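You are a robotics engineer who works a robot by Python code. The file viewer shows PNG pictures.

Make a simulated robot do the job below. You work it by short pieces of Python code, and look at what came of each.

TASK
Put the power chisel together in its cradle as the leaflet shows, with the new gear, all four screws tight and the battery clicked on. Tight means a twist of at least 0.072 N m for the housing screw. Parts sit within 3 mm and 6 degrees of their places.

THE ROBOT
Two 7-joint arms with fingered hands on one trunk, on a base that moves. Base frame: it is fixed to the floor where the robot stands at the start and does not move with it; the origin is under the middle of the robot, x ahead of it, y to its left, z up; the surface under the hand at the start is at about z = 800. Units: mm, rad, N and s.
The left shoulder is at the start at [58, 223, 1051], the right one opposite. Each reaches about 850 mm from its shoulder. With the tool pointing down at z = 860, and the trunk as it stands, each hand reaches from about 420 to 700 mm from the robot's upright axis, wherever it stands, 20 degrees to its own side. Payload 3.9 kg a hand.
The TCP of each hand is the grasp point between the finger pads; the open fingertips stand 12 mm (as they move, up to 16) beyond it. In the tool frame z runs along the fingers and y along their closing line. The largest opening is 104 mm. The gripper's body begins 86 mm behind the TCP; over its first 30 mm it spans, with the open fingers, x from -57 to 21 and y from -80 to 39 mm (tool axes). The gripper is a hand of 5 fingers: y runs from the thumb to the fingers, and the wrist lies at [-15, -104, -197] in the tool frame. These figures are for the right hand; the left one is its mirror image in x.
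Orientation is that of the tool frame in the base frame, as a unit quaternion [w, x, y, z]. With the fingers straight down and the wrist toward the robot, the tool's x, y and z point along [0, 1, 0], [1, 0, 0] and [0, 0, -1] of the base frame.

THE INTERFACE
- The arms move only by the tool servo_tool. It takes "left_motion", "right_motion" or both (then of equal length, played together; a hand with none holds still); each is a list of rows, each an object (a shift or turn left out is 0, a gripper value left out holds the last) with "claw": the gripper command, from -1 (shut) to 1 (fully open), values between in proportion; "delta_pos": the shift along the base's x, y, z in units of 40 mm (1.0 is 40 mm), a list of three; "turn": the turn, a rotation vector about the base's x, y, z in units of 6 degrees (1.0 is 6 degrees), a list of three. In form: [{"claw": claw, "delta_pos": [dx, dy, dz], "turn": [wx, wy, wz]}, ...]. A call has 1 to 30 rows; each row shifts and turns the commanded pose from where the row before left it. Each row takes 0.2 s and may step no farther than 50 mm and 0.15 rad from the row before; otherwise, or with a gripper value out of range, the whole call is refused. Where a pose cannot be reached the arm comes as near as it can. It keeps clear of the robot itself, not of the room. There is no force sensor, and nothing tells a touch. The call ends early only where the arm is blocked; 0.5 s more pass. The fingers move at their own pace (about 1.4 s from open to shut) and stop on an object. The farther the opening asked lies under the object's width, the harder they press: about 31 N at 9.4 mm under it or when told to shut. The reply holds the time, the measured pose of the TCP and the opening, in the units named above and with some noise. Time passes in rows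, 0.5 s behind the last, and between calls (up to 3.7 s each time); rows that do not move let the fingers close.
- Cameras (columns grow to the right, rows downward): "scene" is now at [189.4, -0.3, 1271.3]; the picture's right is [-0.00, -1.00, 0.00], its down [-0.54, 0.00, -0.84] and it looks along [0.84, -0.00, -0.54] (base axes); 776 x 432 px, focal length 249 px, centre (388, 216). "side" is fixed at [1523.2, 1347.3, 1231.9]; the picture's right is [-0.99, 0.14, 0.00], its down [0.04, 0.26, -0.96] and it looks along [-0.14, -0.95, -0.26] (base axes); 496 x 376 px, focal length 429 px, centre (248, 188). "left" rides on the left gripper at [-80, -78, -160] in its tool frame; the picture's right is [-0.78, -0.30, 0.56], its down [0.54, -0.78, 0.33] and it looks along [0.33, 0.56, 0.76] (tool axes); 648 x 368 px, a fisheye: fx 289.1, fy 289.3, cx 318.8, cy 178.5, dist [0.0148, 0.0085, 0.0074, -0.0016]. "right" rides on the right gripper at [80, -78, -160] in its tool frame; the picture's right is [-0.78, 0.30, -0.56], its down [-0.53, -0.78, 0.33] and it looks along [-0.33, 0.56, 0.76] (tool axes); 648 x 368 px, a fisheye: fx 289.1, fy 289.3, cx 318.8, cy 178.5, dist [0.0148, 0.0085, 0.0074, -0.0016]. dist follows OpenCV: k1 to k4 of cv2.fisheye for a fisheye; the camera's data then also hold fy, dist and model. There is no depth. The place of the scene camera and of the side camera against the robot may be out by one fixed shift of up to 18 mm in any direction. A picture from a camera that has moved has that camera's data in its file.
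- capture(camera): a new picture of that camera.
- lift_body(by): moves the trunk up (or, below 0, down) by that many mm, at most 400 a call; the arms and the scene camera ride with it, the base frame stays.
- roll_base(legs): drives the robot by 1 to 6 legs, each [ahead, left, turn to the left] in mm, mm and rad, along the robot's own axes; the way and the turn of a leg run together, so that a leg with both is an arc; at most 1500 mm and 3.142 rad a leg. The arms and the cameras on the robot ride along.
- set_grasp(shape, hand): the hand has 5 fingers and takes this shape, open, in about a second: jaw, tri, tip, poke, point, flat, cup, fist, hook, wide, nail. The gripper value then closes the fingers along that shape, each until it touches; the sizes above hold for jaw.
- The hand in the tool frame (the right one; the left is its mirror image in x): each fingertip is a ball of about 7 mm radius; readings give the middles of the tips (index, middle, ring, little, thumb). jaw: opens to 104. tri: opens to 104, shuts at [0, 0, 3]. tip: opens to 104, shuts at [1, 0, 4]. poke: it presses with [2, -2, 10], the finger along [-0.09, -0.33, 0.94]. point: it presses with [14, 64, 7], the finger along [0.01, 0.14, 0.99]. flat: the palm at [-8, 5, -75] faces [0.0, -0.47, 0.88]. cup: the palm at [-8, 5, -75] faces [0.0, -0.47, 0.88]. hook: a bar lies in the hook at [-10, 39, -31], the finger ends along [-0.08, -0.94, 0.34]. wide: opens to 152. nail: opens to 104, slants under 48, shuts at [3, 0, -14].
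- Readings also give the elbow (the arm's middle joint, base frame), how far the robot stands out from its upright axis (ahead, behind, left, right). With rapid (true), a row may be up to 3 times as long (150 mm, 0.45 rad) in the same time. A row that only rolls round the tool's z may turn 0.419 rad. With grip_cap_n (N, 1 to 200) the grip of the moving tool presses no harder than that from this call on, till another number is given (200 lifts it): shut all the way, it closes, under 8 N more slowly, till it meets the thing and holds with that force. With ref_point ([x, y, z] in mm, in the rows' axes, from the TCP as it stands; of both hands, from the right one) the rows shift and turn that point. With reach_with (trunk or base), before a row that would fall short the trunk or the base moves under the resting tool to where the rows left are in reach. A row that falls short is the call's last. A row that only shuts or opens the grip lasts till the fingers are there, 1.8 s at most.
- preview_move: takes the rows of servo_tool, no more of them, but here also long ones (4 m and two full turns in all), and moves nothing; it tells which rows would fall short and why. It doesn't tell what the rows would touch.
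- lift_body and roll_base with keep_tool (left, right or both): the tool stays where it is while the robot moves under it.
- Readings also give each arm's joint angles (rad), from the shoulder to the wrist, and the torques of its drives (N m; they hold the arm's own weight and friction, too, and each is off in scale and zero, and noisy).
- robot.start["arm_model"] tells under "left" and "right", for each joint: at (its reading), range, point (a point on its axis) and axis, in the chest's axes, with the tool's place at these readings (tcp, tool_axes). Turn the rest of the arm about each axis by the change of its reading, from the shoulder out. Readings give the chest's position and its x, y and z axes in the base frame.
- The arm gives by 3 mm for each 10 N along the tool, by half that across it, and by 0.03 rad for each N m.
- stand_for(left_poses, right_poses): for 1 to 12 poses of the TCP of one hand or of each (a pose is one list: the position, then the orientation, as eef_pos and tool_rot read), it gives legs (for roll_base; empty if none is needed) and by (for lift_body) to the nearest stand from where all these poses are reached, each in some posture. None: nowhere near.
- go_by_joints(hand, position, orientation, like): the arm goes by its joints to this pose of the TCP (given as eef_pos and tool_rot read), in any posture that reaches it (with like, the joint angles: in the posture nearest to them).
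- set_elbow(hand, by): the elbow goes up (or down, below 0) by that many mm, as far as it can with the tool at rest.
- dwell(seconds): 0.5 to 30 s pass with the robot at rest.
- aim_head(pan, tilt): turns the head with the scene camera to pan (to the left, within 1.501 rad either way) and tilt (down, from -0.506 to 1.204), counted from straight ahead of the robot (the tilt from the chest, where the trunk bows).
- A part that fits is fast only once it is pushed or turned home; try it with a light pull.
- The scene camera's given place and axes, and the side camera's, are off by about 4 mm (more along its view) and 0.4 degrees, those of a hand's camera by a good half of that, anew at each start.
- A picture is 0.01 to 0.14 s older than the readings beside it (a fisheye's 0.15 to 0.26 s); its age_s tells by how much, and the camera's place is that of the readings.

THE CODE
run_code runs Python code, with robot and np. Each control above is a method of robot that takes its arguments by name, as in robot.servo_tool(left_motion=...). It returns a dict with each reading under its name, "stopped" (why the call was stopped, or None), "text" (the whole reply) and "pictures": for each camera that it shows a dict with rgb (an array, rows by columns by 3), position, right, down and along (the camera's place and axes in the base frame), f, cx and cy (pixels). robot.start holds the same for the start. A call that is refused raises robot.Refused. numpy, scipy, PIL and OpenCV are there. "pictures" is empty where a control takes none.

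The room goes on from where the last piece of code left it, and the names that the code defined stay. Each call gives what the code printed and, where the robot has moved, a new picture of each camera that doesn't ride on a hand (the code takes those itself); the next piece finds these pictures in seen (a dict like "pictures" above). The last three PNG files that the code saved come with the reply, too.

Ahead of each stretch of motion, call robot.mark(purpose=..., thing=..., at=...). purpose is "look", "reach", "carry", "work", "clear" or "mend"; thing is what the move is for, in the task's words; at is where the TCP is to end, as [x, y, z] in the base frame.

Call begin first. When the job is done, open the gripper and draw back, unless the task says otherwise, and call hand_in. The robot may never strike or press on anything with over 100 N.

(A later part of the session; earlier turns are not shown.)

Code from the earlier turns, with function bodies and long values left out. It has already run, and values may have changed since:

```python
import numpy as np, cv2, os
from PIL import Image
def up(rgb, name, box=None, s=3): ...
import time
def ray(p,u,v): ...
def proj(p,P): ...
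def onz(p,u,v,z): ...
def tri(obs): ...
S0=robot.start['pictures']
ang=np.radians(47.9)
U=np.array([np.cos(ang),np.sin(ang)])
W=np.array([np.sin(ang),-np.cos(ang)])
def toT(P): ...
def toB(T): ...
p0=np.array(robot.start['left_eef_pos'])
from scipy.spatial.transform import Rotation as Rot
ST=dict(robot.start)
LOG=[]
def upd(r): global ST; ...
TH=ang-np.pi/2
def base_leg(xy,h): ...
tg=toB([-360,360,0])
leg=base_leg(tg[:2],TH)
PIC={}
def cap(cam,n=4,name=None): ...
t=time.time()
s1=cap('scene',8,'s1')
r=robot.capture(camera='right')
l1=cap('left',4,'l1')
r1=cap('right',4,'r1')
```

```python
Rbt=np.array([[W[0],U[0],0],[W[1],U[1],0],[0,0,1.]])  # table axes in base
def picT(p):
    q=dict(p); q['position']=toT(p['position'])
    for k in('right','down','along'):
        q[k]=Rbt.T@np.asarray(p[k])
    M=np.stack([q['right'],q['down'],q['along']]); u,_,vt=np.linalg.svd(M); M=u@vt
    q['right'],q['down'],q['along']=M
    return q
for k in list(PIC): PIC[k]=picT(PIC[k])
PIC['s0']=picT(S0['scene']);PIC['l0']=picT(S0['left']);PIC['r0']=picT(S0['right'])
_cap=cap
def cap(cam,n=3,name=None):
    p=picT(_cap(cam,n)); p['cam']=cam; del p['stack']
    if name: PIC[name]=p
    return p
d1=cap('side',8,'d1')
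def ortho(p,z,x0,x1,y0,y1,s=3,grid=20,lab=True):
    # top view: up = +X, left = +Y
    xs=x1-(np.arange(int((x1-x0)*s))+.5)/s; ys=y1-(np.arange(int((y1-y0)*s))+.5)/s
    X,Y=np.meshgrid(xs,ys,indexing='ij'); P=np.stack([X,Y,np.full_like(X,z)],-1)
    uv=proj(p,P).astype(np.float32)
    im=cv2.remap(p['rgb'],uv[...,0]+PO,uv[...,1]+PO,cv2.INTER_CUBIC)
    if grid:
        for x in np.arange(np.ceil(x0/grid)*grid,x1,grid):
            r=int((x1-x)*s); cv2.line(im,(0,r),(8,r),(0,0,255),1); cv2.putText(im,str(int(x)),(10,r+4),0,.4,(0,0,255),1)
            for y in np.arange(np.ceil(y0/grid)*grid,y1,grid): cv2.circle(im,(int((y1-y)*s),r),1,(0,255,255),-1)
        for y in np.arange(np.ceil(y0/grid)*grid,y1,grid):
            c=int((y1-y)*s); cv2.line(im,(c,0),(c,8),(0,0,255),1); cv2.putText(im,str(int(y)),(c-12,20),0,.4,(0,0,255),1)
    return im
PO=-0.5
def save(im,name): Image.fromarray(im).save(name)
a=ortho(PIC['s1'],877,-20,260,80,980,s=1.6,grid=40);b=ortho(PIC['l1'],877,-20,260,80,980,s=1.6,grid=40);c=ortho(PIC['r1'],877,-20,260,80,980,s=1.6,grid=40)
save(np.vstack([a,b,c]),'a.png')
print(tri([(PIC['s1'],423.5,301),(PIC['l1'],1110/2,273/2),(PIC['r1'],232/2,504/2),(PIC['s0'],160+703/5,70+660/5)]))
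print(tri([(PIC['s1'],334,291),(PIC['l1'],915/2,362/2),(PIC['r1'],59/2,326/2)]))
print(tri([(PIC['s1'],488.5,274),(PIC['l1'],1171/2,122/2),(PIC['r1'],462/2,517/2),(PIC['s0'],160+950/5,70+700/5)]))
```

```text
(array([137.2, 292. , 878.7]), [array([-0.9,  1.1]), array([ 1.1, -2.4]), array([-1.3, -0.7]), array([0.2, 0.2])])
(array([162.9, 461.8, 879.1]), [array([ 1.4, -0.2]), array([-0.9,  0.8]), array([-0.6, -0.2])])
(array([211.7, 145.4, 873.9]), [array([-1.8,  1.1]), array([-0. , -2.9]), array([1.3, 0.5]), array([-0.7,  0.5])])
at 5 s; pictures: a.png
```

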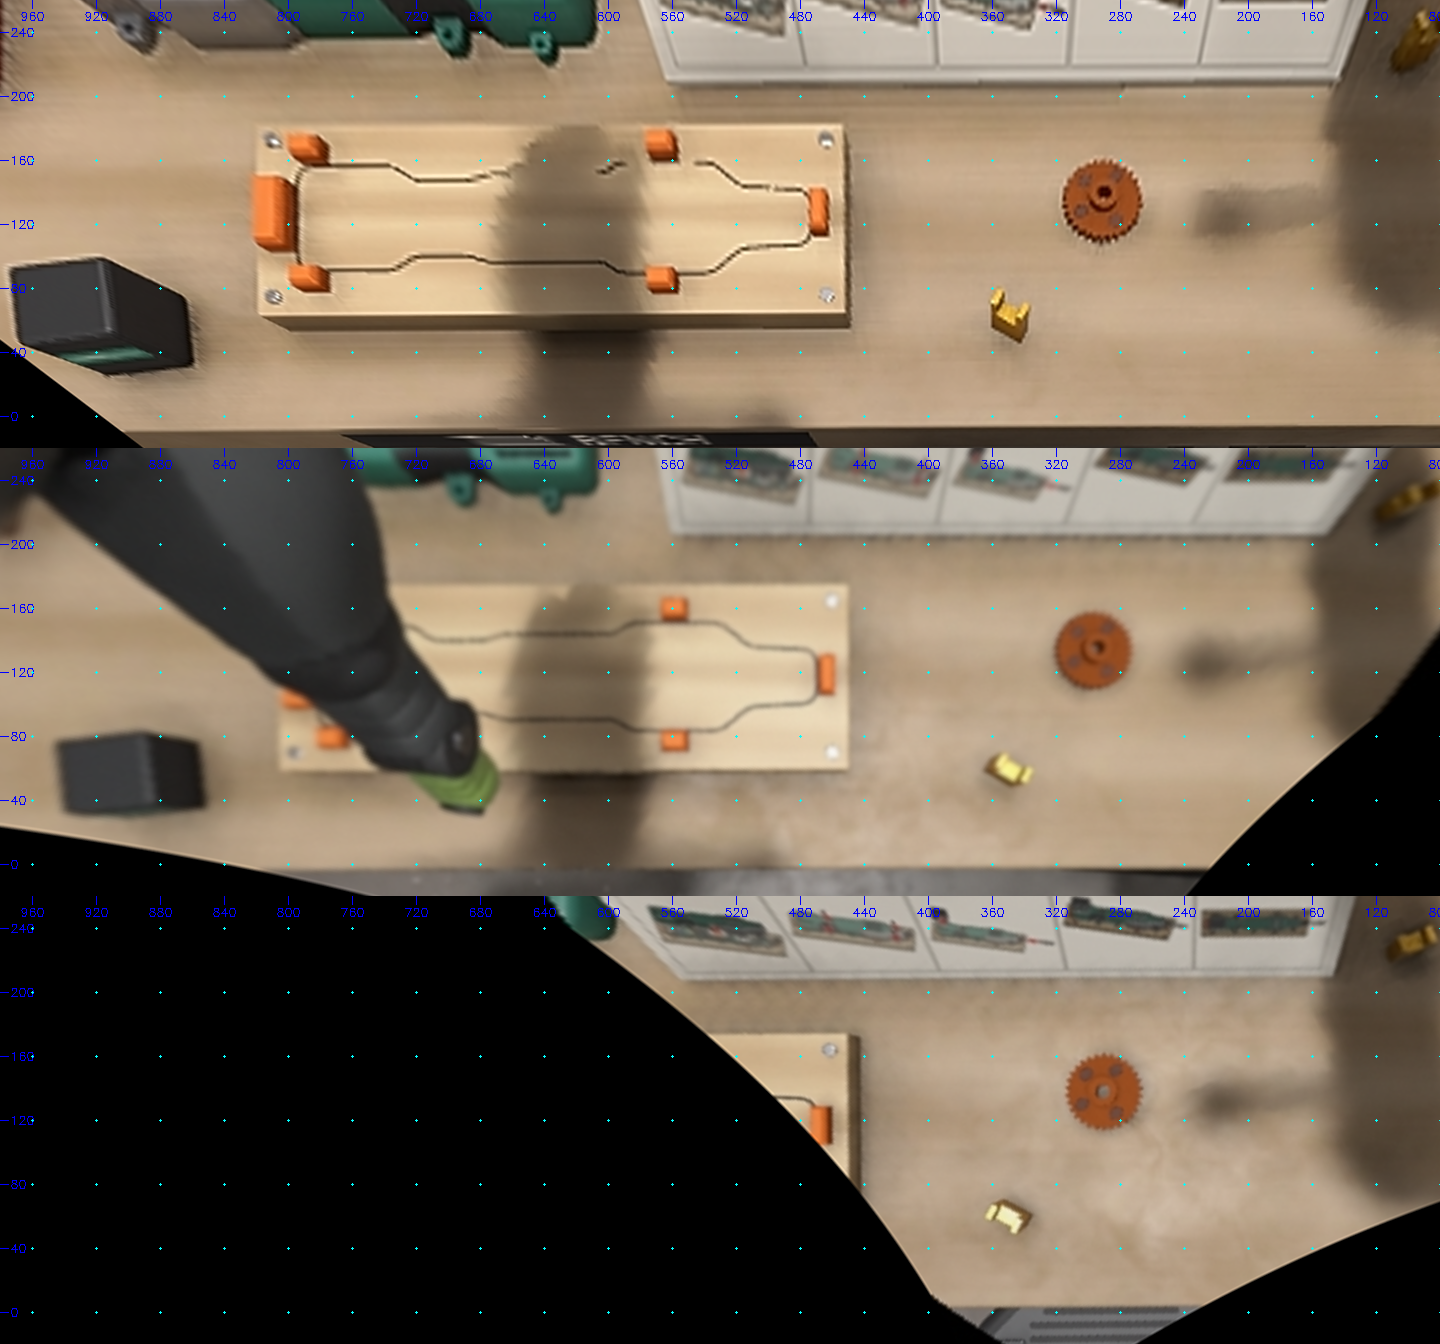

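```python
def crop(p,box,s=4,grid=10):
    im=p['rgb'] if isinstance(p,dict) else p
    x0,y0,x1,y1=[int(v) for v in box]
    x0=max(x0,0);y0=max(y0,0);x1=min(x1,im.shape[1]);y1=min(y1,im.shape[0])
    im=cv2.resize(im[y0:y1,x0:x1],None,fx=s,fy=s,interpolation=cv2.INTER_CUBIC)
    if grid:
        for x in range(-(-x0//grid)*grid,x1,grid):
            c=int((x-x0)*s); cv2.line(im,(c,0),(c,6),(0,0,255),1); cv2.putText(im,str(x),(c-12,18),0,.38,(0,0,255),1)
        for y in range(-(-y0//grid)*grid,y1,grid):
            r=int((y-y0)*s); cv2.line(im,(0,r),(6,r),(0,0,255),1); cv2.putText(im,str(y),(8,r+4),0,.38,(0,0,255),1)
    return im
def gam(im,g=0.6): return (255*(im/255.)**g).astype(np.uint8)
def hst(ims):
    h=max(i.shape[0] for i in ims); return np.hstack([np.pad(i,((0,h-i.shape[0]),(0,4),(0,0))) for i in ims])
def vst(ims):
    w=max(i.shape[1] for i in ims); return np.vstack([np.pad(i,((0,4),(0,w-i.shape[1]),(0,0))) for i in ims])
save(vst([hst([gam(crop(PIC['s0'],(160,150,420,432),2,20)),gam(crop(PIC['d1'],(380,170,496,376),2.7,20))]),gam(crop(PIC['s1'],(0,370,776,432),1.5,40))]),'a.png')
save(hst([crop(PIC['s0'],(355,140,430,190),7),crop(PIC['r0'],(260,0,320,50),7),crop(PIC['d1'],(270,155,325,195),7)]),'b.png')
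print(onz(PIC['s0'],238,272,0))
```

```text
[  40.8 1236.1    0. ]
at 5 s; pictures: a.png, b.png
```

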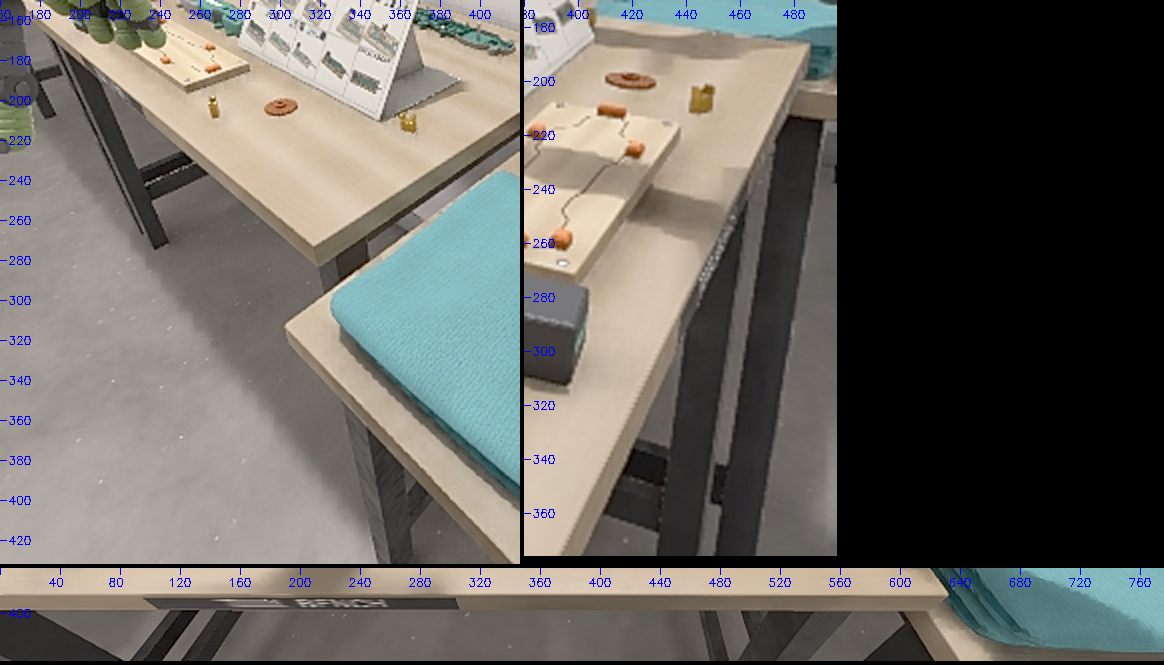

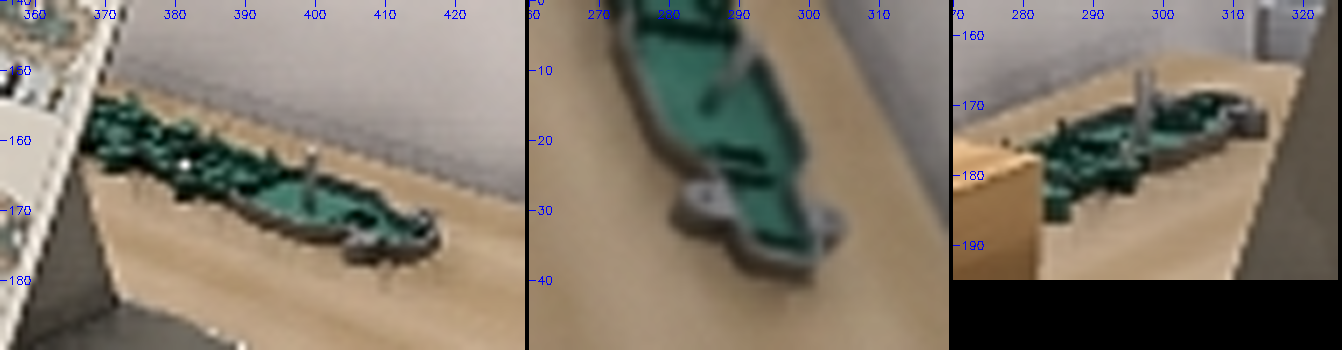

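```python
from scipy.optimize import least_squares, minimize
AM=robot.start['arm_model']
def q2R(q): return Rot.from_quat([q[1],q[2],q[3],q[0]]).as_matrix()
def R2q(R):
    q=Rot.from_matrix(R).as_quat(); return [float(q[3]),float(q[0]),float(q[1]),float(q[2])]
def rv(v): return Rot.from_rotvec(np.asarray(v,float)).as_matrix()
def rlog(R): return Rot.from_matrix(R).as_rotvec()
def Rx(a): return rv([np.radians(a),0,0])
def Ry(a): return rv([0,np.radians(a),0])
def Rz(a): return rv([0,0,np.radians(a)])
RD=np.array([[0,1,0],[1,0,0],[0,0,-1.]]).T  # columns: tool x,y,z in table frame
def pose(h,st=None):
    st=st or ST
    return toT(st[h+'_eef_pos']), Rbt.T@q2R(st[h+'_tool_rot'])
def chest(st=None):
    st=st or ST
    M=np.array(st['chest axes']).T; u,_,vt=np.linalg.svd(M)
    return toT(st['chest position']), Rbt.T@(u@vt)
def baseT(st=None):
    st=st or ST
    x,y,h=st['robot x, y, heading']; t=toT([x,y,0]); return np.array([t[0],t[1],np.degrees(h-TH)])
def rod(a,t):
    K=np.array([[0,-a[2],a[1]],[a[2],0,-a[0]],[-a[1],a[0],0]]); return np.eye(3)+np.sin(t)*K+(1-np.cos(t))*K@K
MD={}
for h in('left','right'):
    m=AM[h]; ax=np.array(m['axis']); ax/=np.linalg.norm(ax,axis=1,keepdims=True)
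    u,_,vt=np.linalg.svd(np.array(m['tool_axes']).T)
    MD[h]=dict(at=np.array(m['at']),rng=np.array(m['range']),pt=np.array(m['point']),ax=ax,tcp=np.array(m['tcp']),R=u@vt)
def fk(h,q,ch=None,full=False):
    m=MD[h]; c,C=ch or chest()
    R=C.copy(); t=c.copy(); pts=[];axs=[]
    for i in range(7):
        pts.append(R@m['pt'][i]+t); axs.append(R@m['ax'][i])
        Ri=rod(m['ax'][i],q[i]-m['at'][i]); t=t+R@(m['pt'][i]-Ri@m['pt'][i]); R=R@Ri
    p=R@m['tcp']+t; Rt=R@m['R']
    return (p,Rt,np.array(pts),np.array(axs)) if full else (p,Rt)
def ik(h,p,R,q0,ch=None,it=60,margin=0.03):
    q=np.array(q0,float); lo=MD[h]['rng'][:,0]+margin; hi=MD[h]['rng'][:,1]-margin; ch=ch or chest()
    for k in range(it):
        pp,RR,pts,axs=fk(h,q,ch,True)
        e=np.r_[(p-pp)/200,rlog(R@RR.T)]
        if np.abs(e).max()<2e-4: break
        J=np.vstack([np.cross(axs,pp-pts).T/200,axs.T])
        free=np.ones(7,bool)
        for _ in range(3):
            Jf=J*free; dq=Jf.T@np.linalg.solve(Jf@Jf.T+1e-3*np.eye(6),e)
            bad=free&(((q<=lo)&(dq<0))|((q>=hi)&(dq>0)))
            if not bad.any(): break
            free&=~bad
        dq*=min(1,0.3/max(np.abs(dq).max(),1e-9)); q=np.clip(q+dq,lo,hi)
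    return q,np.linalg.norm(e[:3])*200,np.linalg.norm(e[3:])
for h in('left','right'):
    p,R,pts,axs=fk(h,ST[h+'_joint angles'],full=True); pm,Rm=pose(h)
    print(h,p,pm,np.degrees(rlog(R@Rm.T)),pts[3],toT(ST[h+'_elbow']))
    print(' pts in tool',(pts[4:]-p)@R,(axs[4:]@R).round(3).tolist())
    print(np.linalg.norm(pts[3]-pts[1]),np.linalg.norm(pts[5]-pts[3]))
print(baseT(),chest())
print('low housing',tri([(PIC['s0'],399.7,161.5),(PIC['d1'],297.3,165)]),tri([(PIC['s0'],399.3,170),(PIC['r0'],285.5,15.5)]))
for u,v in[(296,38),(283,29),(302,32),(276,18),(299,18),(272,5)]: print(onz(PIC['r0'],u,v,880))
print(tri([(PIC['s1'],289.5,131.5),(PIC['l1'],535/2,85/2),(PIC['s0'],160+703/5,70+136/5),(PIC['d1'],925/3,330/3)]))
print(tri([(PIC['s1'],492,132),(PIC['r1'],757/2,190/2),(PIC['s0'],160+1113/5,70+208/5),(PIC['d1'],1098/3,297/3)]))
```

```text
left [  81.6  564.5 1137.5] [  85.2  565.8 1135.9] [ 0.  -0.   0.1] [ -78.   800.3 1136. ] [ -75.8  800.8 1136. ]
 pts in tool [[ 172.7 -130.4  -67.7]
 [  15.  -104.4 -197.2]
 [  15.   -71.4 -153.3]] [[0.767, -0.126, 0.63], [-0.53, -0.677, 0.51], [-0.0, -0.602, -0.799]]
328.1968013481162 303.0273071607597
right [ 194.4  161.3 1122.5] [ 196.   162.1 1120.8] [ 0.1  0.  -0.2] [ -33.4  -47.  1120.6] [ -31.5  -42.7 1119.3]
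 pts in tool [[-153.2 -178.7  -64.4]
 [ -15.  -104.5 -197.3]
 [ -15.   -71.3 -153.3]] [[0.672, 0.361, -0.646], [0.71, -0.563, 0.424], [-0.0, 0.602, 0.799]]
328.2231548574493 303.06888659586406
[-362.5  353.5    0.8] (array([-339.2,  354.7, 1057.6]), array([[ 1. , -0. ,  0.2],
       [ 0. ,  1. ,  0. ],
       [-0.2,  0. ,  1. ]]))
low housing (array([556.3, 231.1, 916.1]), [array([ 0.3, -1. ]), array([0.4, 1.1])]) (array([524.1, 205.1, 891.1]), [array([0.4, 0.4]), array([-0.2, -0.8])])
[534.4 137.2 880. ]
[507.3 163.7 880. ]
[563.5 161.1 880. ]
[501.4 200.8 880. ]
[577.5 213.9 880. ]
[507.9 250.1 880. ]
(array([ 359.2,  562.4, 1135.6]), [array([0.9, 1. ]), array([-5.7, -3.2]), array([0.1, 0.4]), array([1.3, 1.8])])
(array([ 360.7,  145.1, 1136.7]), [array([-1.4,  0.2]), array([ 8.7, -3.2]), array([-0.9, -0.2]), array([0.6, 2.5])])
at 5 s; pictures: none, as the robot has not moved
```

```python
def hand_sph(h,tips=None,st=None):
    sg=1 if h=='right' else -1
    tips=np.array(tips if tips is not None else (st or ST)[h+'_fingertips'],float)
    S=[]
    kn=np.array([[12,30,-78],[-8,32,-78],[-27,30,-78],[-44,22,-84]])*[sg,1,1]
    for i in range(4):
        S.append([*tips[i],8]); mid=(tips[i]+kn[i])/2+[0,14,-3]
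        S.append([*(mid+tips[i])/2+[0,2,0],9]); S.append([*mid,10]); S.append([*kn[i],13])
    tb=np.array([sg*-2,-45,-95])
    S.append([*tips[4],8]); S.append([*(tips[4]*.75+tb*.25),11]); S.append([*(tips[4]*.45+tb*.55),17]); S.append([*tb,20])
    for c in([-15,-5,-100,30],[-15,-30,-115,33],[-15,-60,-138,38],[-15,-82,-168,42],[-15,-104,-197,52],[80,-80,-168,24],[45,-85,-170,15]):
        S.append([c[0]*sg,*c[1:]])
    return np.array(S)
def arm_sph(h,q,ch=None,tips=None):
    p,R,pts,axs=fk(h,q,ch,True); H=hand_sph(h,tips)
    S=[np.c_[p+H[:,:3]@R.T,H[:,3]]]
    S.append([[*(pts[5]+(pts[4]-pts[5])*t),52] for t in np.linspace(0.15,1,6)])
    S.append([[*pts[3],58],[*(pts[3]+pts[4])/2,55]])
    S.append([[*(pts[3]+(pts[1]-pts[3])*t),60] for t in np.linspace(0.2,1,5)])
    return np.vstack(S)
def draw_sph(im,p,S,s=1,col=(255,255,0),off=(0,0)):
    for c in S:
        v=c[:3]-p['position']; d=np.linalg.norm(v)
        if d<=c[3] or v@p['along']<c[3]: continue
        v/=d; a=np.cross(v,[0.1,0.2,1]); a/=np.linalg.norm(a); b=np.cross(v,a); sn=c[3]/d
        t=np.linspace(0,2*np.pi,30)[:,None]
        uv=(proj(p,p['position']+100*(v*np.sqrt(1-sn*sn)+sn*(a*np.cos(t)+b*np.sin(t))))-off)*s
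        cv2.polylines(im,[np.clip(uv,-5000,5000).astype(np.int32)],True,col,1)
im=crop(PIC['s1'],(0,0,776,260),2,0); im2=crop(PIC['d1'],(370,0,496,160),4,0)
im=gam(im);im2=gam(im2)
for h in('left','right'):
    S=arm_sph(h,ST[h+'_joint angles']); draw_sph(im,PIC['s1'],S,2); draw_sph(im2,PIC['d1'],S,4,off=(370,0))
im3=gam(crop(PIC['r1'],(0,0,648,368),1.6,0)); p,R=pose('right'); H=hand_sph('right'); draw_sph(im3,PIC['r1'],np.c_[p+H[:,:3]@R.T,H[:,3]][:-2],1.6)
save(vst([im,hst([im2,im3])]),'a.png')
```

```text
at 5 s; pictures: a.png
```

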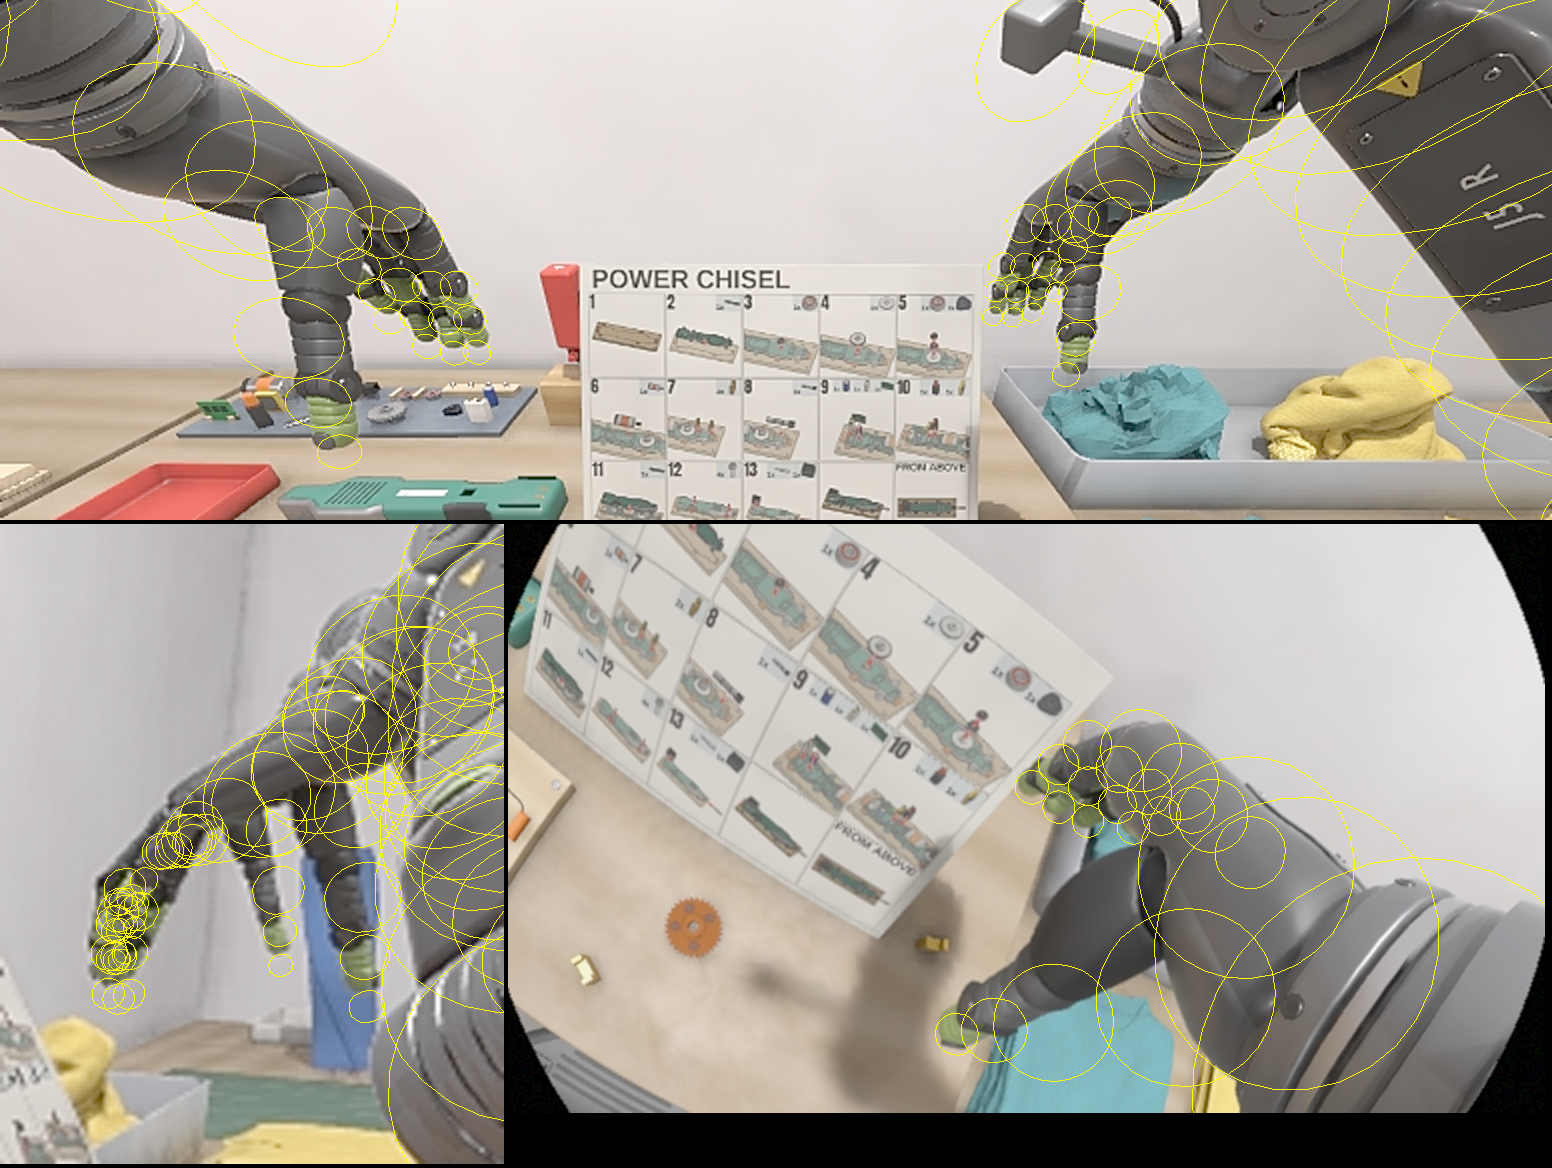

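```python
ZT=864
LF0=np.array([210.,0,ZT+2]); LFs=np.array([150.,0,265]); LFs/=np.linalg.norm(LFs); LFn=np.array([-LFs[2],0,LFs[0]])
def lf(s,y): return LF0+LFs*s+[0,y,0]
def d_box(P,lo,hi):
    d=np.maximum(np.maximum(np.array(lo)-P,P-np.array(hi)),0); return np.linalg.norm(d,axis=-1)
def d_leaf(P):
    Q=np.stack([(P-LF0)@LFs,P[...,1],(P-LF0)@LFn],-1)
    d=d_box(Q,[0,143,-4],[306,565,0])
    for k in range(5):
        d=np.minimum(d,d_box(P,[215+k*20,145,ZT+k*40],[372-k*6,565,ZT+k*40+40]))
    return d
def clear(S,table=True):
    P=S[:,:3]
    d=dict(leaf=d_leaf(P)-S[:,3],wall=660-P[:,0]-S[:,3],
      block=d_box(P,[475,480,ZT],[550,690,ZT+70])-S[:,3],tools=d_box(P,[490,520,ZT],[535,660,1095])-S[:,3],
      bin=d_box(P,[270,-700,800],[640,-20,890])-S[:,3])
    if table: d['table']=d_box(P,[0,0,ZT-30],[640,2500,ZT])-S[:,3]
    return {k:(round(float(v.min()),0),int(v.argmin())) for k,v in d.items()}
CT={}
for h,k in(('right','r1'),('left','l1')):
    p,R=pose(h); c=PIC[k]; CT[h]=(R.T@(c['position']-p),R.T@np.stack([c['right'],c['down'],c['along']],1)); print(CT[h][0],CT[h][1].round(4).tolist())
def vcam(h,p,R):
    c=dict(PIC['r1']); c['position']=p+R@CT[h][0]; M=R@CT[h][1]; c['right'],c['down'],c['along']=M.T; return c
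cells={n:lf(225-87*((n-1)//5)-8,515-80*((n-1)%5)) for n in range(1,16)}
best=[];rs=np.random.RandomState(0)
Hs=hand_sph('right')
for i in range(30000):
    p=np.array([rs.uniform(200,360),rs.uniform(40,200),rs.uniform(900,1050)]); R=Rz(rs.uniform(-30,40))@Ry(rs.uniform(-50,0))@Rx(rs.uniform(-25,25))@RD
    c=vcam('right',p,R); P=np.array([cells[n] for n in(5,9,10,13,8)]); uv=proj(c,P)
    if (uv[:3,1]<55).any() or (uv[:3,0]>285).any() or (uv[:,0]<35).any() or (uv[:,1]<25).any() or (uv[:,1]>310).any(): continue
    S=np.c_[p+Hs[:,:3]@R.T,Hs[:,3]]
    if (d_leaf(S[:,:3])-S[:,3]).min()<22 or (S[:,2]-S[:,3]).min()<ZT+45: continue
    v=c['position']-P; d=np.linalg.norm(v,axis=1); sc_=(d/np.sqrt((v@LFn)/d))
    best.append((sc_[:3].mean()+.2*sc_[3:].mean(),p,R,uv,d))
best.sort(key=lambda t:t[0])
for b in best[:6]:
    q,e1,e2=ik('right',b[1],b[2],ST['right_joint angles'])
    print(round(b[0]),b[1],np.degrees(rlog(b[2]@RD.T)),b[4],b[3].tolist()[0],round(e1,1),clear(arm_sph('right',q)))
```

```text
[  80.   -75.  -158.8] [[-0.7758, -0.5345, -0.3352], [0.2968, -0.778, 0.5537], [-0.5567, 0.33, 0.7623]]
[ -81.8  -79.2 -159.9] [[-0.7776, 0.5321, 0.3349], [-0.2932, -0.7781, 0.5555], [0.5562, 0.3338, 0.7611]]
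322 [ 234.1  133.9 1027.1] [ 18.2 -23.3 -21.9] [224.9 254.4 243.4 326.8 288.1] [224.9226698076085, 120.7141422373159] 0.0 {'leaf': (22.0, 0), 'wall': (366.0, 0), 'block': (417.0, 0), 'tools': (445.0, 0), 'bin': (171.0, 8), 'table': (135.0, 16)}
324 [ 208.3  135.1 1014.7] [ 16.5 -21.1 -23. ] [236.7 257.7 248.6 323.6 289.5] [229.5313449068759, 86.47059093401626] 0.0 {'leaf': (24.0, 0), 'wall': (391.0, 0), 'block': (425.0, 0), 'tools': (456.0, 0), 'bin': (162.0, 8), 'table': (124.0, 16)}
327 [ 200.3  170.1 1037.6] [  3.5 -21.8 -26.7] [248.8 249.9 263.9 301.6 261. ] [259.7160009841538, 101.47220512980512] 0.0 {'leaf': (31.0, 0), 'wall': (400.0, 0), 'block': (409.0, 0), 'tools': (432.0, 0), 'bin': (209.0, 8), 'table': (144.0, 16)}
328 [ 205.8  159.7 1036.4] [  9.1 -34.5 -19.9] [262.4 258.1 264.  303.9 276.3] [251.1415336928795, 126.34033813855636] 0.0 {'leaf': (33.0, 0), 'wall': (398.0, 0), 'block': (415.0, 0), 'tools': (435.0, 0), 'bin': (209.0, 8), 'table': (132.0, 16)}
329 [ 215.7  124.7 1035.3] [  3.3  -6.8 -13.5] [221.9 256.4 249.6 332.  286.4] [252.28215350462284, 72.12329101193554] 0.0 {'leaf': (24.0, 0), 'wall': (378.0, 1), 'block': (420.0, 0), 'tools': (448.0, 1), 'bin': (174.0, 8), 'table': (155.0, 16)}
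333 [ 212.8  167.9 1043.3] [  8.7 -34.6 -13.3] [265.6 262.1 267.5 307.9 280.5] [269.46260875679775, 140.40476160881033] 0.0 {'leaf': (27.0, 0), 'wall': (390.0, 0), 'block': (402.0, 0), 'tools': (419.0, 0), 'bin': (224.0, 8), 'table': (138.0, 16)}
at 5 s; pictures: none, as the robot has not moved
```

```python
mask=np.zeros((368,648),np.uint8); cv2.circle(mask,(319,178),325,255,-1)
cv2.fillPoly(mask,[(np.array([(635,315),(700,270),(820,240),(1080,450),(1296,470),(1296,736),(900,736),(810,560),(560,665),(530,620),(700,430),(700,380)])/2).astype(np.int32)],0)
mask[0]=mask[-1]=0; mask[:,0]=0
DT=cv2.distanceTransform(mask,cv2.DIST_L2,3)-cv2.distanceTransform(255-mask,cv2.DIST_L2,3)
def dt(uv):
    u=np.clip(uv[...,0],0,647);v=np.clip(uv[...,1],0,367)
    from scipy.ndimage import map_coordinates
    return map_coordinates(DT,[v,u],order=1)-np.abs(u-uv[...,0])-np.abs(v-uv[...,1])
need=np.array([cells[n]+LFs*a+[0,b,0] for n in(9,10) for a in(-22,45) for b in(-36,36)]+[cells[5]+LFs*a+[0,b,0] for a in(-15,20) for b in(-20,20)])
def cost(x,ret=False):
    p=x[:3]*100; R=rv(x[3:])@RD; c=vcam('right',p,R)
    P=np.array([cells[n] for n in(9,10,5,13,8)]); v=c['position']-P; d=np.linalg.norm(v,axis=1); s=d/np.sqrt(np.maximum((v@LFn)/d,.05))
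    S=np.c_[p+Hs[:,:3]@R.T,Hs[:,3]]
    pen=np.maximum(3-dt(proj(c,need)),0).sum()*3+10*np.maximum(22-(d_leaf(S[:,:3])-S[:,3]),0).sum()+10*np.maximum(ZT+50-(S[:,2]-S[:,3]),0).sum()
    if ret: return p,R,d,pen
    return s@[.45,.35,.1,.05,.05]+pen+10*np.sum(x[3:]**2)
res=[]
for i in range(14):
    x0=np.r_[rs.uniform(2,3.4),rs.uniform(.6,2),rs.uniform(9.5,10.6),rs.normal(0,.35,3)+[0,-.4,-.2]]
    o=minimize(cost,x0,method='Nelder-Mead',options=dict(maxfev=1500,initial_simplex=np.vstack([x0,x0+np.eye(6)*.3]))); res.append((o.fun,o.x))
res.sort(key=lambda t:t[0])
for f,x in res[:7]:
    p,R,d,pen=cost(x,True); q,e1,e2=ik('right',p,R,ST['right_joint angles'])
    print(round(f),p,np.degrees(x[3:]),d,round(pen),round(e1,1),np.degrees(q),clear(arm_sph('right',q)))
```

```text
185 [ 285.8  194.1 1093.4] [-65.7 -63.2   4. ] [106.9 147.6 195.  113.1 117.9] 0 5.3 [ 140.8    7.3 -145.3  106.2 -162.3   96.5  -96.1] {'leaf': (25.0, 0), 'wall': (331.0, 0), 'block': (334.0, 2), 'tools': (317.0, 2), 'bin': (243.0, 16), 'table': (99.0, 25)}
186 [243.  129.7 979.6] [ -4.2 -30.2 -28.6] [162.1 175.6 181.7 218.  185.9] 0 0.0 [  93.2   42.7  -73.6  114.5 -158.3  102.9  -95.2] {'leaf': (22.0, 2), 'wall': (361.0, 0), 'block': (400.0, 25), 'tools': (405.0, 25), 'bin': (146.0, 8), 'table': (77.0, 16)}
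191 [233.9 124.5 992. ] [-12.3 -29.6 -23.7] [167.6 182.9 192.7 216.8 188.5] 0 0.0 [  96.6   42.6  -75.8  115.5 -157.4  105.  -103.1] {'leaf': (22.0, 1), 'wall': (368.0, 0), 'block': (404.0, 25), 'tools': (410.0, 25), 'bin': (160.0, 8), 'table': (88.0, 16)}
191 [259.6 122.5 981.4] [  0.1 -20.2 -24.1] [170.1 170.9 159.1 245.9 203.5] 0 0.0 [  93.6   44.2  -67.6  107.  -145.3   95.  -104.1] {'leaf': (22.0, 16), 'wall': (340.0, 0), 'block': (406.0, 0), 'tools': (405.0, 25), 'bin': (136.0, 8), 'table': (88.0, 16)}
192 [287.4 108.  972.6] [  2.3 -35.4  -5.4] [177.9 158.2 176.5 245.1 226. ] 0 0.0 [  80.    54.3  -61.1  111.4 -157.7   65.4 -113.5] {'leaf': (22.0, 2), 'wall': (316.0, 0), 'block': (395.0, 0), 'tools': (431.0, 0), 'bin': (137.0, 16), 'table': (65.0, 16)}
192 [305.9 110.1 966.4] [  6.  -39.   -0.5] [175.8 147.6 172.2 245.2 229.9] 0 0.0 [  74.7   54.8  -57.5  107.8 -159.6   53.3 -115.4] {'leaf': (22.0, 2), 'wall': (298.0, 4), 'block': (384.0, 0), 'tools': (420.0, 0), 'bin': (131.0, 16), 'table': (56.0, 16)}
197 [295.7 108.3 974.1] [  5.6 -28.5  -4.2] [183.3 158.8 162.9 261.9 234. ] 0 0.0 [  82.3   52.8  -58.9  105.6 -145.5   64.8 -120.7] {'leaf': (22.0, 3), 'wall': (304.0, 4), 'block': (389.0, 0), 'tools': (426.0, 0), 'bin': (136.0, 8), 'table': (73.0, 16)}
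at 5 s; pictures: none, as the robot has not moved
```

```python
CMD={h:list(pose(h)) for h in('left','right')}
CLAW={'left':1.,'right':1.}
def sync(h=None):
    for k in([h] if h else('left','right')): CMD[k]=list(pose(k))
def plan(h,wps,v=36.,w=0.125,rnd=25.,ease=True,n=None):
    """wps: list of (p,R,claw[,v]); None keeps the last. Gives a list of (p,R,claw), one a row."""
    P=[CMD[h][0]];Rs=[CMD[h][1]];C=[CLAW[h]];V=[]
    for wp in wps:
        wp=list(wp)+[None]*(4-len(wp))
        P.append(P[-1] if wp[0] is None else np.array(wp[0],float)); Rs.append(Rs[-1] if wp[1] is None else wp[1]); C.append(C[-1] if wp[2] is None else wp[2]); V.append(wp[3] or v)
    T=[0]
    for i in range(len(wps)):
        T.append(T[-1]+max(np.linalg.norm(P[i+1]-P[i])/V[i],np.linalg.norm(rlog(Rs[i+1]@Rs[i].T))/w,0.05))
    T=np.array(T)
    def at(t):
        t=min(max(t,0),T[-1]); i=min(np.searchsorted(T,t,side='right')-1,len(wps)-1); a=(t-T[i])/(T[i+1]-T[i])
        return P[i]+a*(P[i+1]-P[i]), rv(a*rlog(Rs[i+1]@Rs[i].T))@Rs[i], C[i]+a*(C[i+1]-C[i])
    sm=1.5 if ease and T[-1]>1.5 else 0.   # moving mean over time: soft start, stop and corners
    N=n or int(np.ceil(T[-1]+sm-1e-6)); out=[]
    for k in range(1,N+1):
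        t=k*(T[-1]+sm)/N; ss=[at(t-s) for s in np.linspace(0,sm,7 if sm else 1)]
        R0=ss[len(ss)//2][1]
        out.append((np.mean([s[0] for s in ss],0), rv(np.mean([rlog(s[1]@R0.T) for s in ss],0))@R0, float(np.mean([s[2] for s in ss]))))
    return out
def rows_of(h,path,start=None):
    p,R=start or CMD[h]; rows=[]
    for p2,R2,c in path:
        rows.append({'claw':float(np.clip(c,-1,1)),'delta_pos':[float(x) for x in Rbt@(p2-p)/40],'turn':[float(x) for x in np.degrees(Rbt@rlog(R2@R.T))/6]}); p,R=p2,R2
    return rows
def check(h,path,table=True,q=None,ch=None,quiet=False):
    q=np.array(ST[h+'_joint angles']) if q is None else q; worst={}; em=0
    for i,(p,R,c) in enumerate(path):
        q,e1,e2=ik(h,p,R,q,ch); em=max(em,e1)
        for k,vv in clear(arm_sph(h,q,ch),table).items():
            if k not in worst or vv[0]<worst[k][0]: worst[k]=(vv[0],vv[1],i)
    if not quiet: print(h,len(path),'rows; ik err',round(em,1),'q',np.degrees(q).round(0),{k:v for k,v in worst.items() if v[0]<60})
    return q
def show(h):
    p,R=pose(h); print(h,'at',p,'rot',np.degrees(rlog(R@RD.T)),'err',p-CMD[h][0],np.degrees(rlog(R@CMD[h][1].T)).round(2).tolist(),'open',ST[h+'_opening'],'q',np.degrees(ST[h+'_joint angles']).round(0),'elbow',toT(ST[h+'_elbow']).round(0),'t',ST['time'])
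def run(paths,quiet=False,**kw):
    n=max(len(p) for p in paths.values())
    paths={h:list(p)+[p[-1]]*(n-len(p)) for h,p in paths.items()}
    for a in range(0,n,30):
        args={h+'_motion':rows_of(h,p[a:a+30]) for h,p in paths.items()}
        r=upd(robot.servo_tool(**args,**kw))
        for h,p in paths.items():
            e=p[a:a+30][-1]; CMD[h]=[e[0],e[1]]; CLAW[h]=e[2]
        if r.get('stopped'):
            print(r['text'][:400])
            for h in paths: show(h); sync(h)
            return r
    if not quiet:
        for h in paths: show(h)
    return r
def mark(purpose,thing,p): robot.mark(purpose=purpose,thing=thing,at=[float(x) for x in toB(np.array(p,float))])
def pv(h,path):
    r=robot.preview_move(**{h+'_motion':rows_of(h,path)}); print(r['text'].split('\n')[0]); return r
pL=np.array([252,120,982.]); RL=rv(np.radians([-2,-30,-24]))@RD
path=plan('right',[([205,125,1050],rv(np.radians([-1,-12,-14]))@RD,1),(pL,RL,1)],v=30)
check('right',path); pv('right',path)
mark('look','leaflet',pL)
r=run({'right':path}); print(r['text'][:200], r.keys())
r2=cap('right',6,'r2')
def leafview(p,s0,s1,y0,y1,k=4):
    ss=s1-(np.arange(int((s1-s0)*k))+.5)/k; ys=y1-(np.arange(int((y1-y0)*k))+.5)/k
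    Sg,Y=np.meshgrid(ss,ys,indexing='ij'); P=LF0+Sg[...,None]*LFs+Y[...,None]*np.array([0,1,0])
    uv=proj(p,P).astype(np.float32); return cv2.remap(p['rgb'],uv[...,0]+PO,uv[...,1]+PO,cv2.INTER_CUBIC)
def sharp(im,s=3,a=1.2):
    f=im.astype(np.float32); return np.clip(f+a*(f-cv2.GaussianBlur(f,(0,0),s)),0,255).astype(np.uint8)
save(crop(r2,(0,0,648,368),2,0),'a.png')
save(sharp(leafview(r2,90,280,140,330,7),5),'b.png')
```

```text
right 8 rows; ik err 0.0 q [  91.   46.  -71.  114. -157.   95.  -99.] {'leaf': (22.0, 16, 7)}
every row is in reach
right at [253.4 121.2 980.7] rot [ -2.  -29.9 -24.1] err [ 1.4  1.2 -1.3] [0.01, 0.12, -0.07] open 103.5 q [  96.   47.  -75.  115. -154.   95.  -97.] elbow [ -61.  -90. 1035.] t 7.3
time: 7.3
left_eef_pos: [1022.6, 511.0, 1133.9]
left_tool_rot: [-0.001, 0.912, 0.409, 0.0]
left_opening: 103.5
left_shape: jaw
left_fingertips: [[-6.0, 58.1, 3.1], [10.4, 59.3, 4.3], [27.9, 60.6, 0.1] dict_keys(['stopped', 'text', 'time', 'left_eef_pos', 'left_tool_rot', 'left_opening', 'left_shape', 'left_fingertips', 'left_joint angles', 'left_joint torques', 'left_elbow', 'right_eef_pos', 'right_tool_rot', 'right_opening', 'right_shape', 'right_fingertips', 'right_joint angles', 'right_joint torques', 'right_elbow', "right joints allow a turn about the tool's z of", 'trunk travel left (down, up)', 'robot x, y, heading', 'stands out', 'chest position', 'chest axes', 'head pan, tilt', 'pictures'])
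at 7 s; pictures: scene, side, a.png, b.png
```

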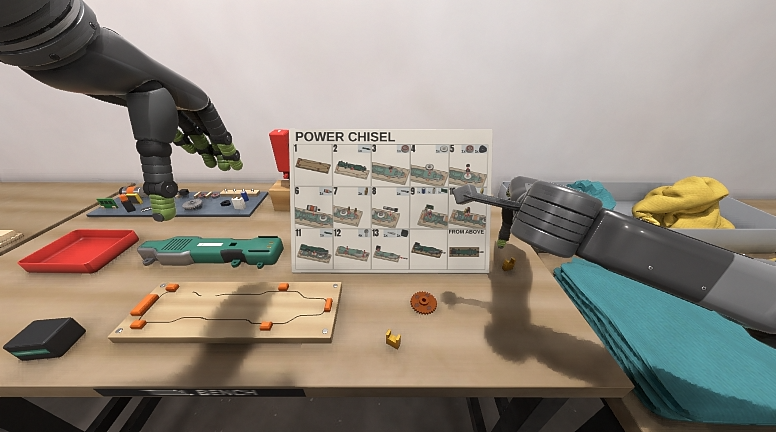

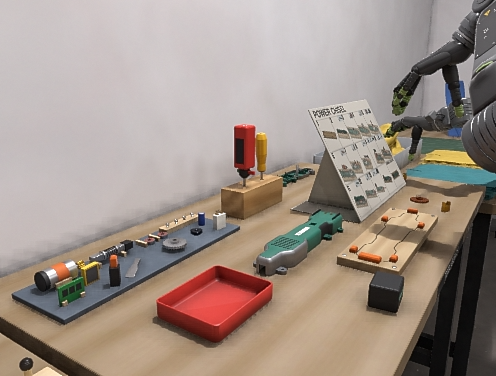

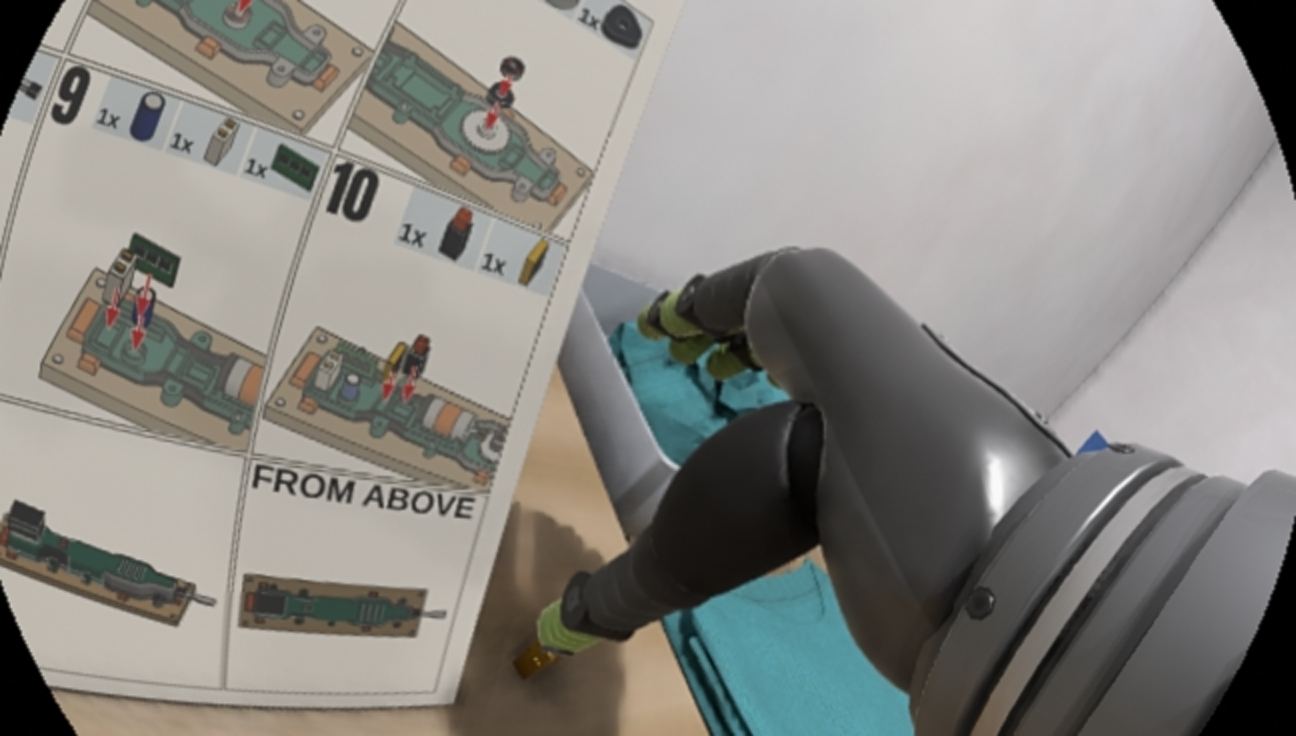

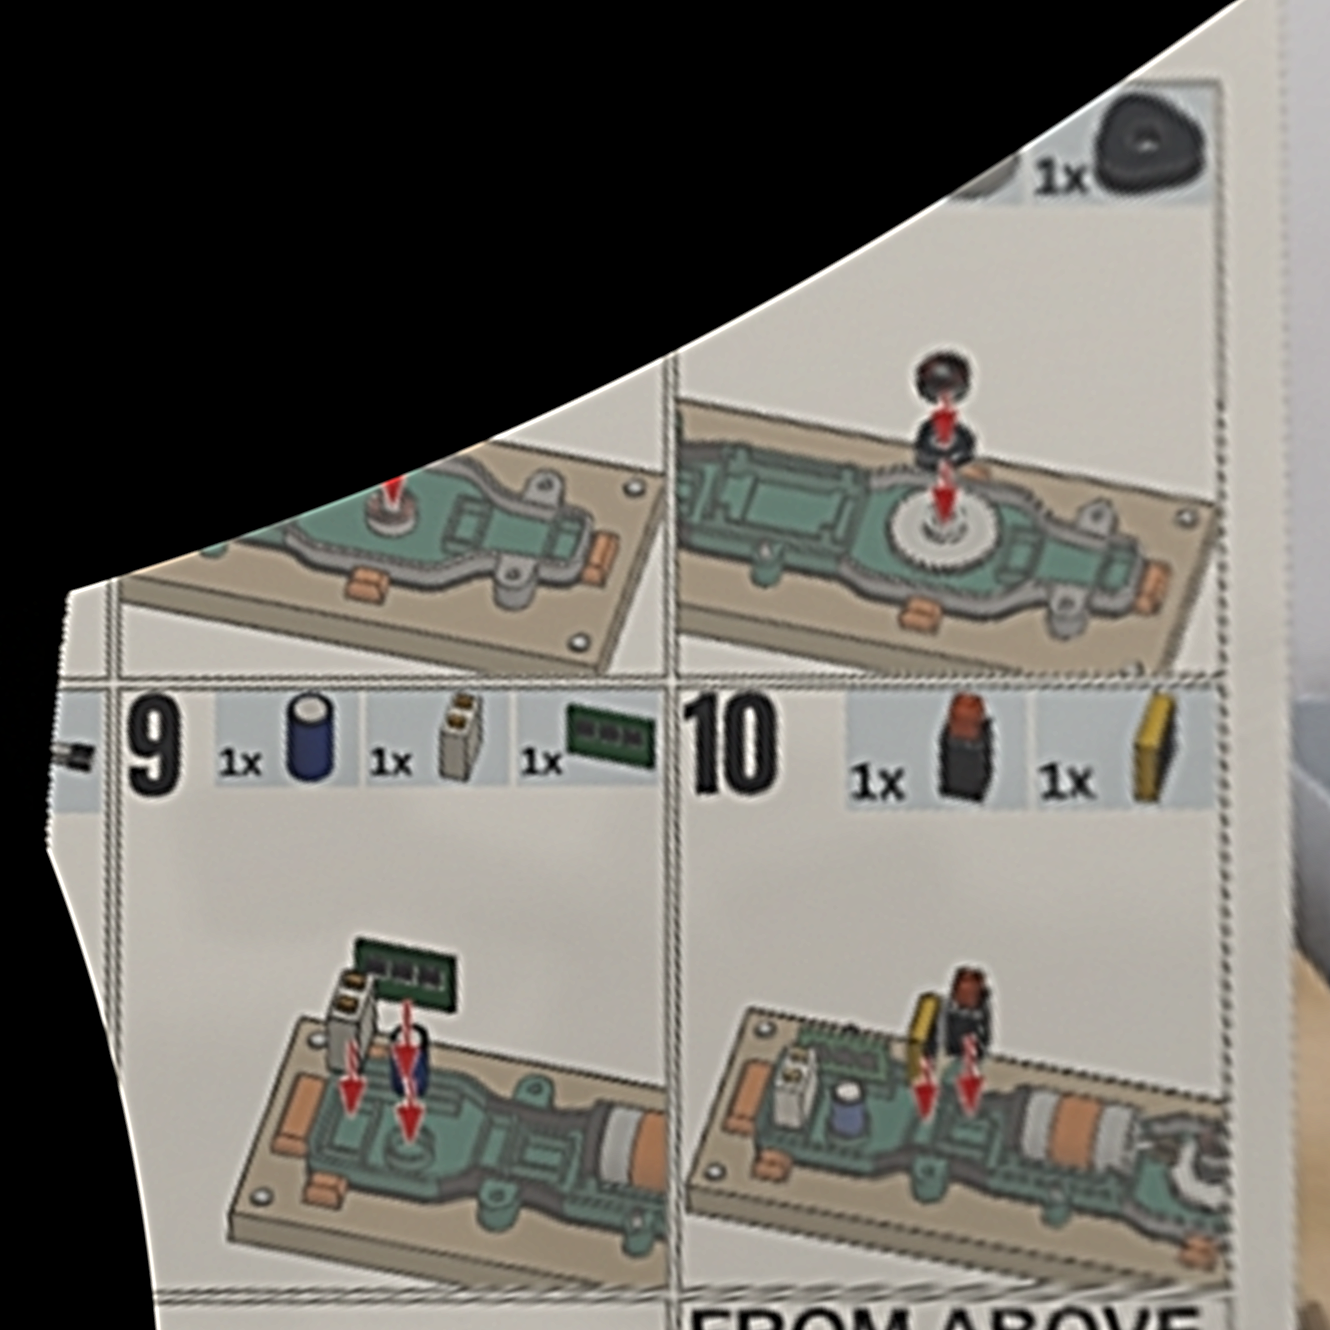

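```python
r2=cap('right',16,'r2')
def deconv(im,sig=0.9,k=0.012):
    f=im.astype(np.float32); H_,W_=f.shape[:2]
    fy=np.fft.fftfreq(H_)[:,None]; fx=np.fft.fftfreq(W_)[None,:]
    G=np.exp(-2*np.pi**2*sig**2*(fx**2+fy**2)); Fi=G/(G*G+k)*(1+k)
    return np.clip(np.stack([np.real(np.fft.ifft2(np.fft.fft2(f[...,c])*Fi)) for c in range(3)],-1),0,255).astype(np.uint8)
def dec(p,sig=0.8,k=0.02):
    q=dict(p); q['rgb']=deconv(p['rgb'],sig,k); return q
q2=dec(r2)
save(vst([hst([leafview(q2,195,235,175,215,14),leafview(q2,245,275,152,195,14)]),hst([leafview(q2,105,150,245,300,14),leafview(q2,105,150,165,225,14)])]),'a.png')
save(vst([leafview(q2,20,75,150,315,9),leafview(q2,160,185,150,315,9)]),'b.png')
q1=dec(PIC['r1']); ql=dec(PIC['l1'])
save(vst([leafview(q1,95,185,315,560,6),leafview(ql,95,185,315,560,6),leafview(ql,10,95,315,560,6)]),'c.png')
```

```text
at 7 s; pictures: a.png, b.png, c.png
```

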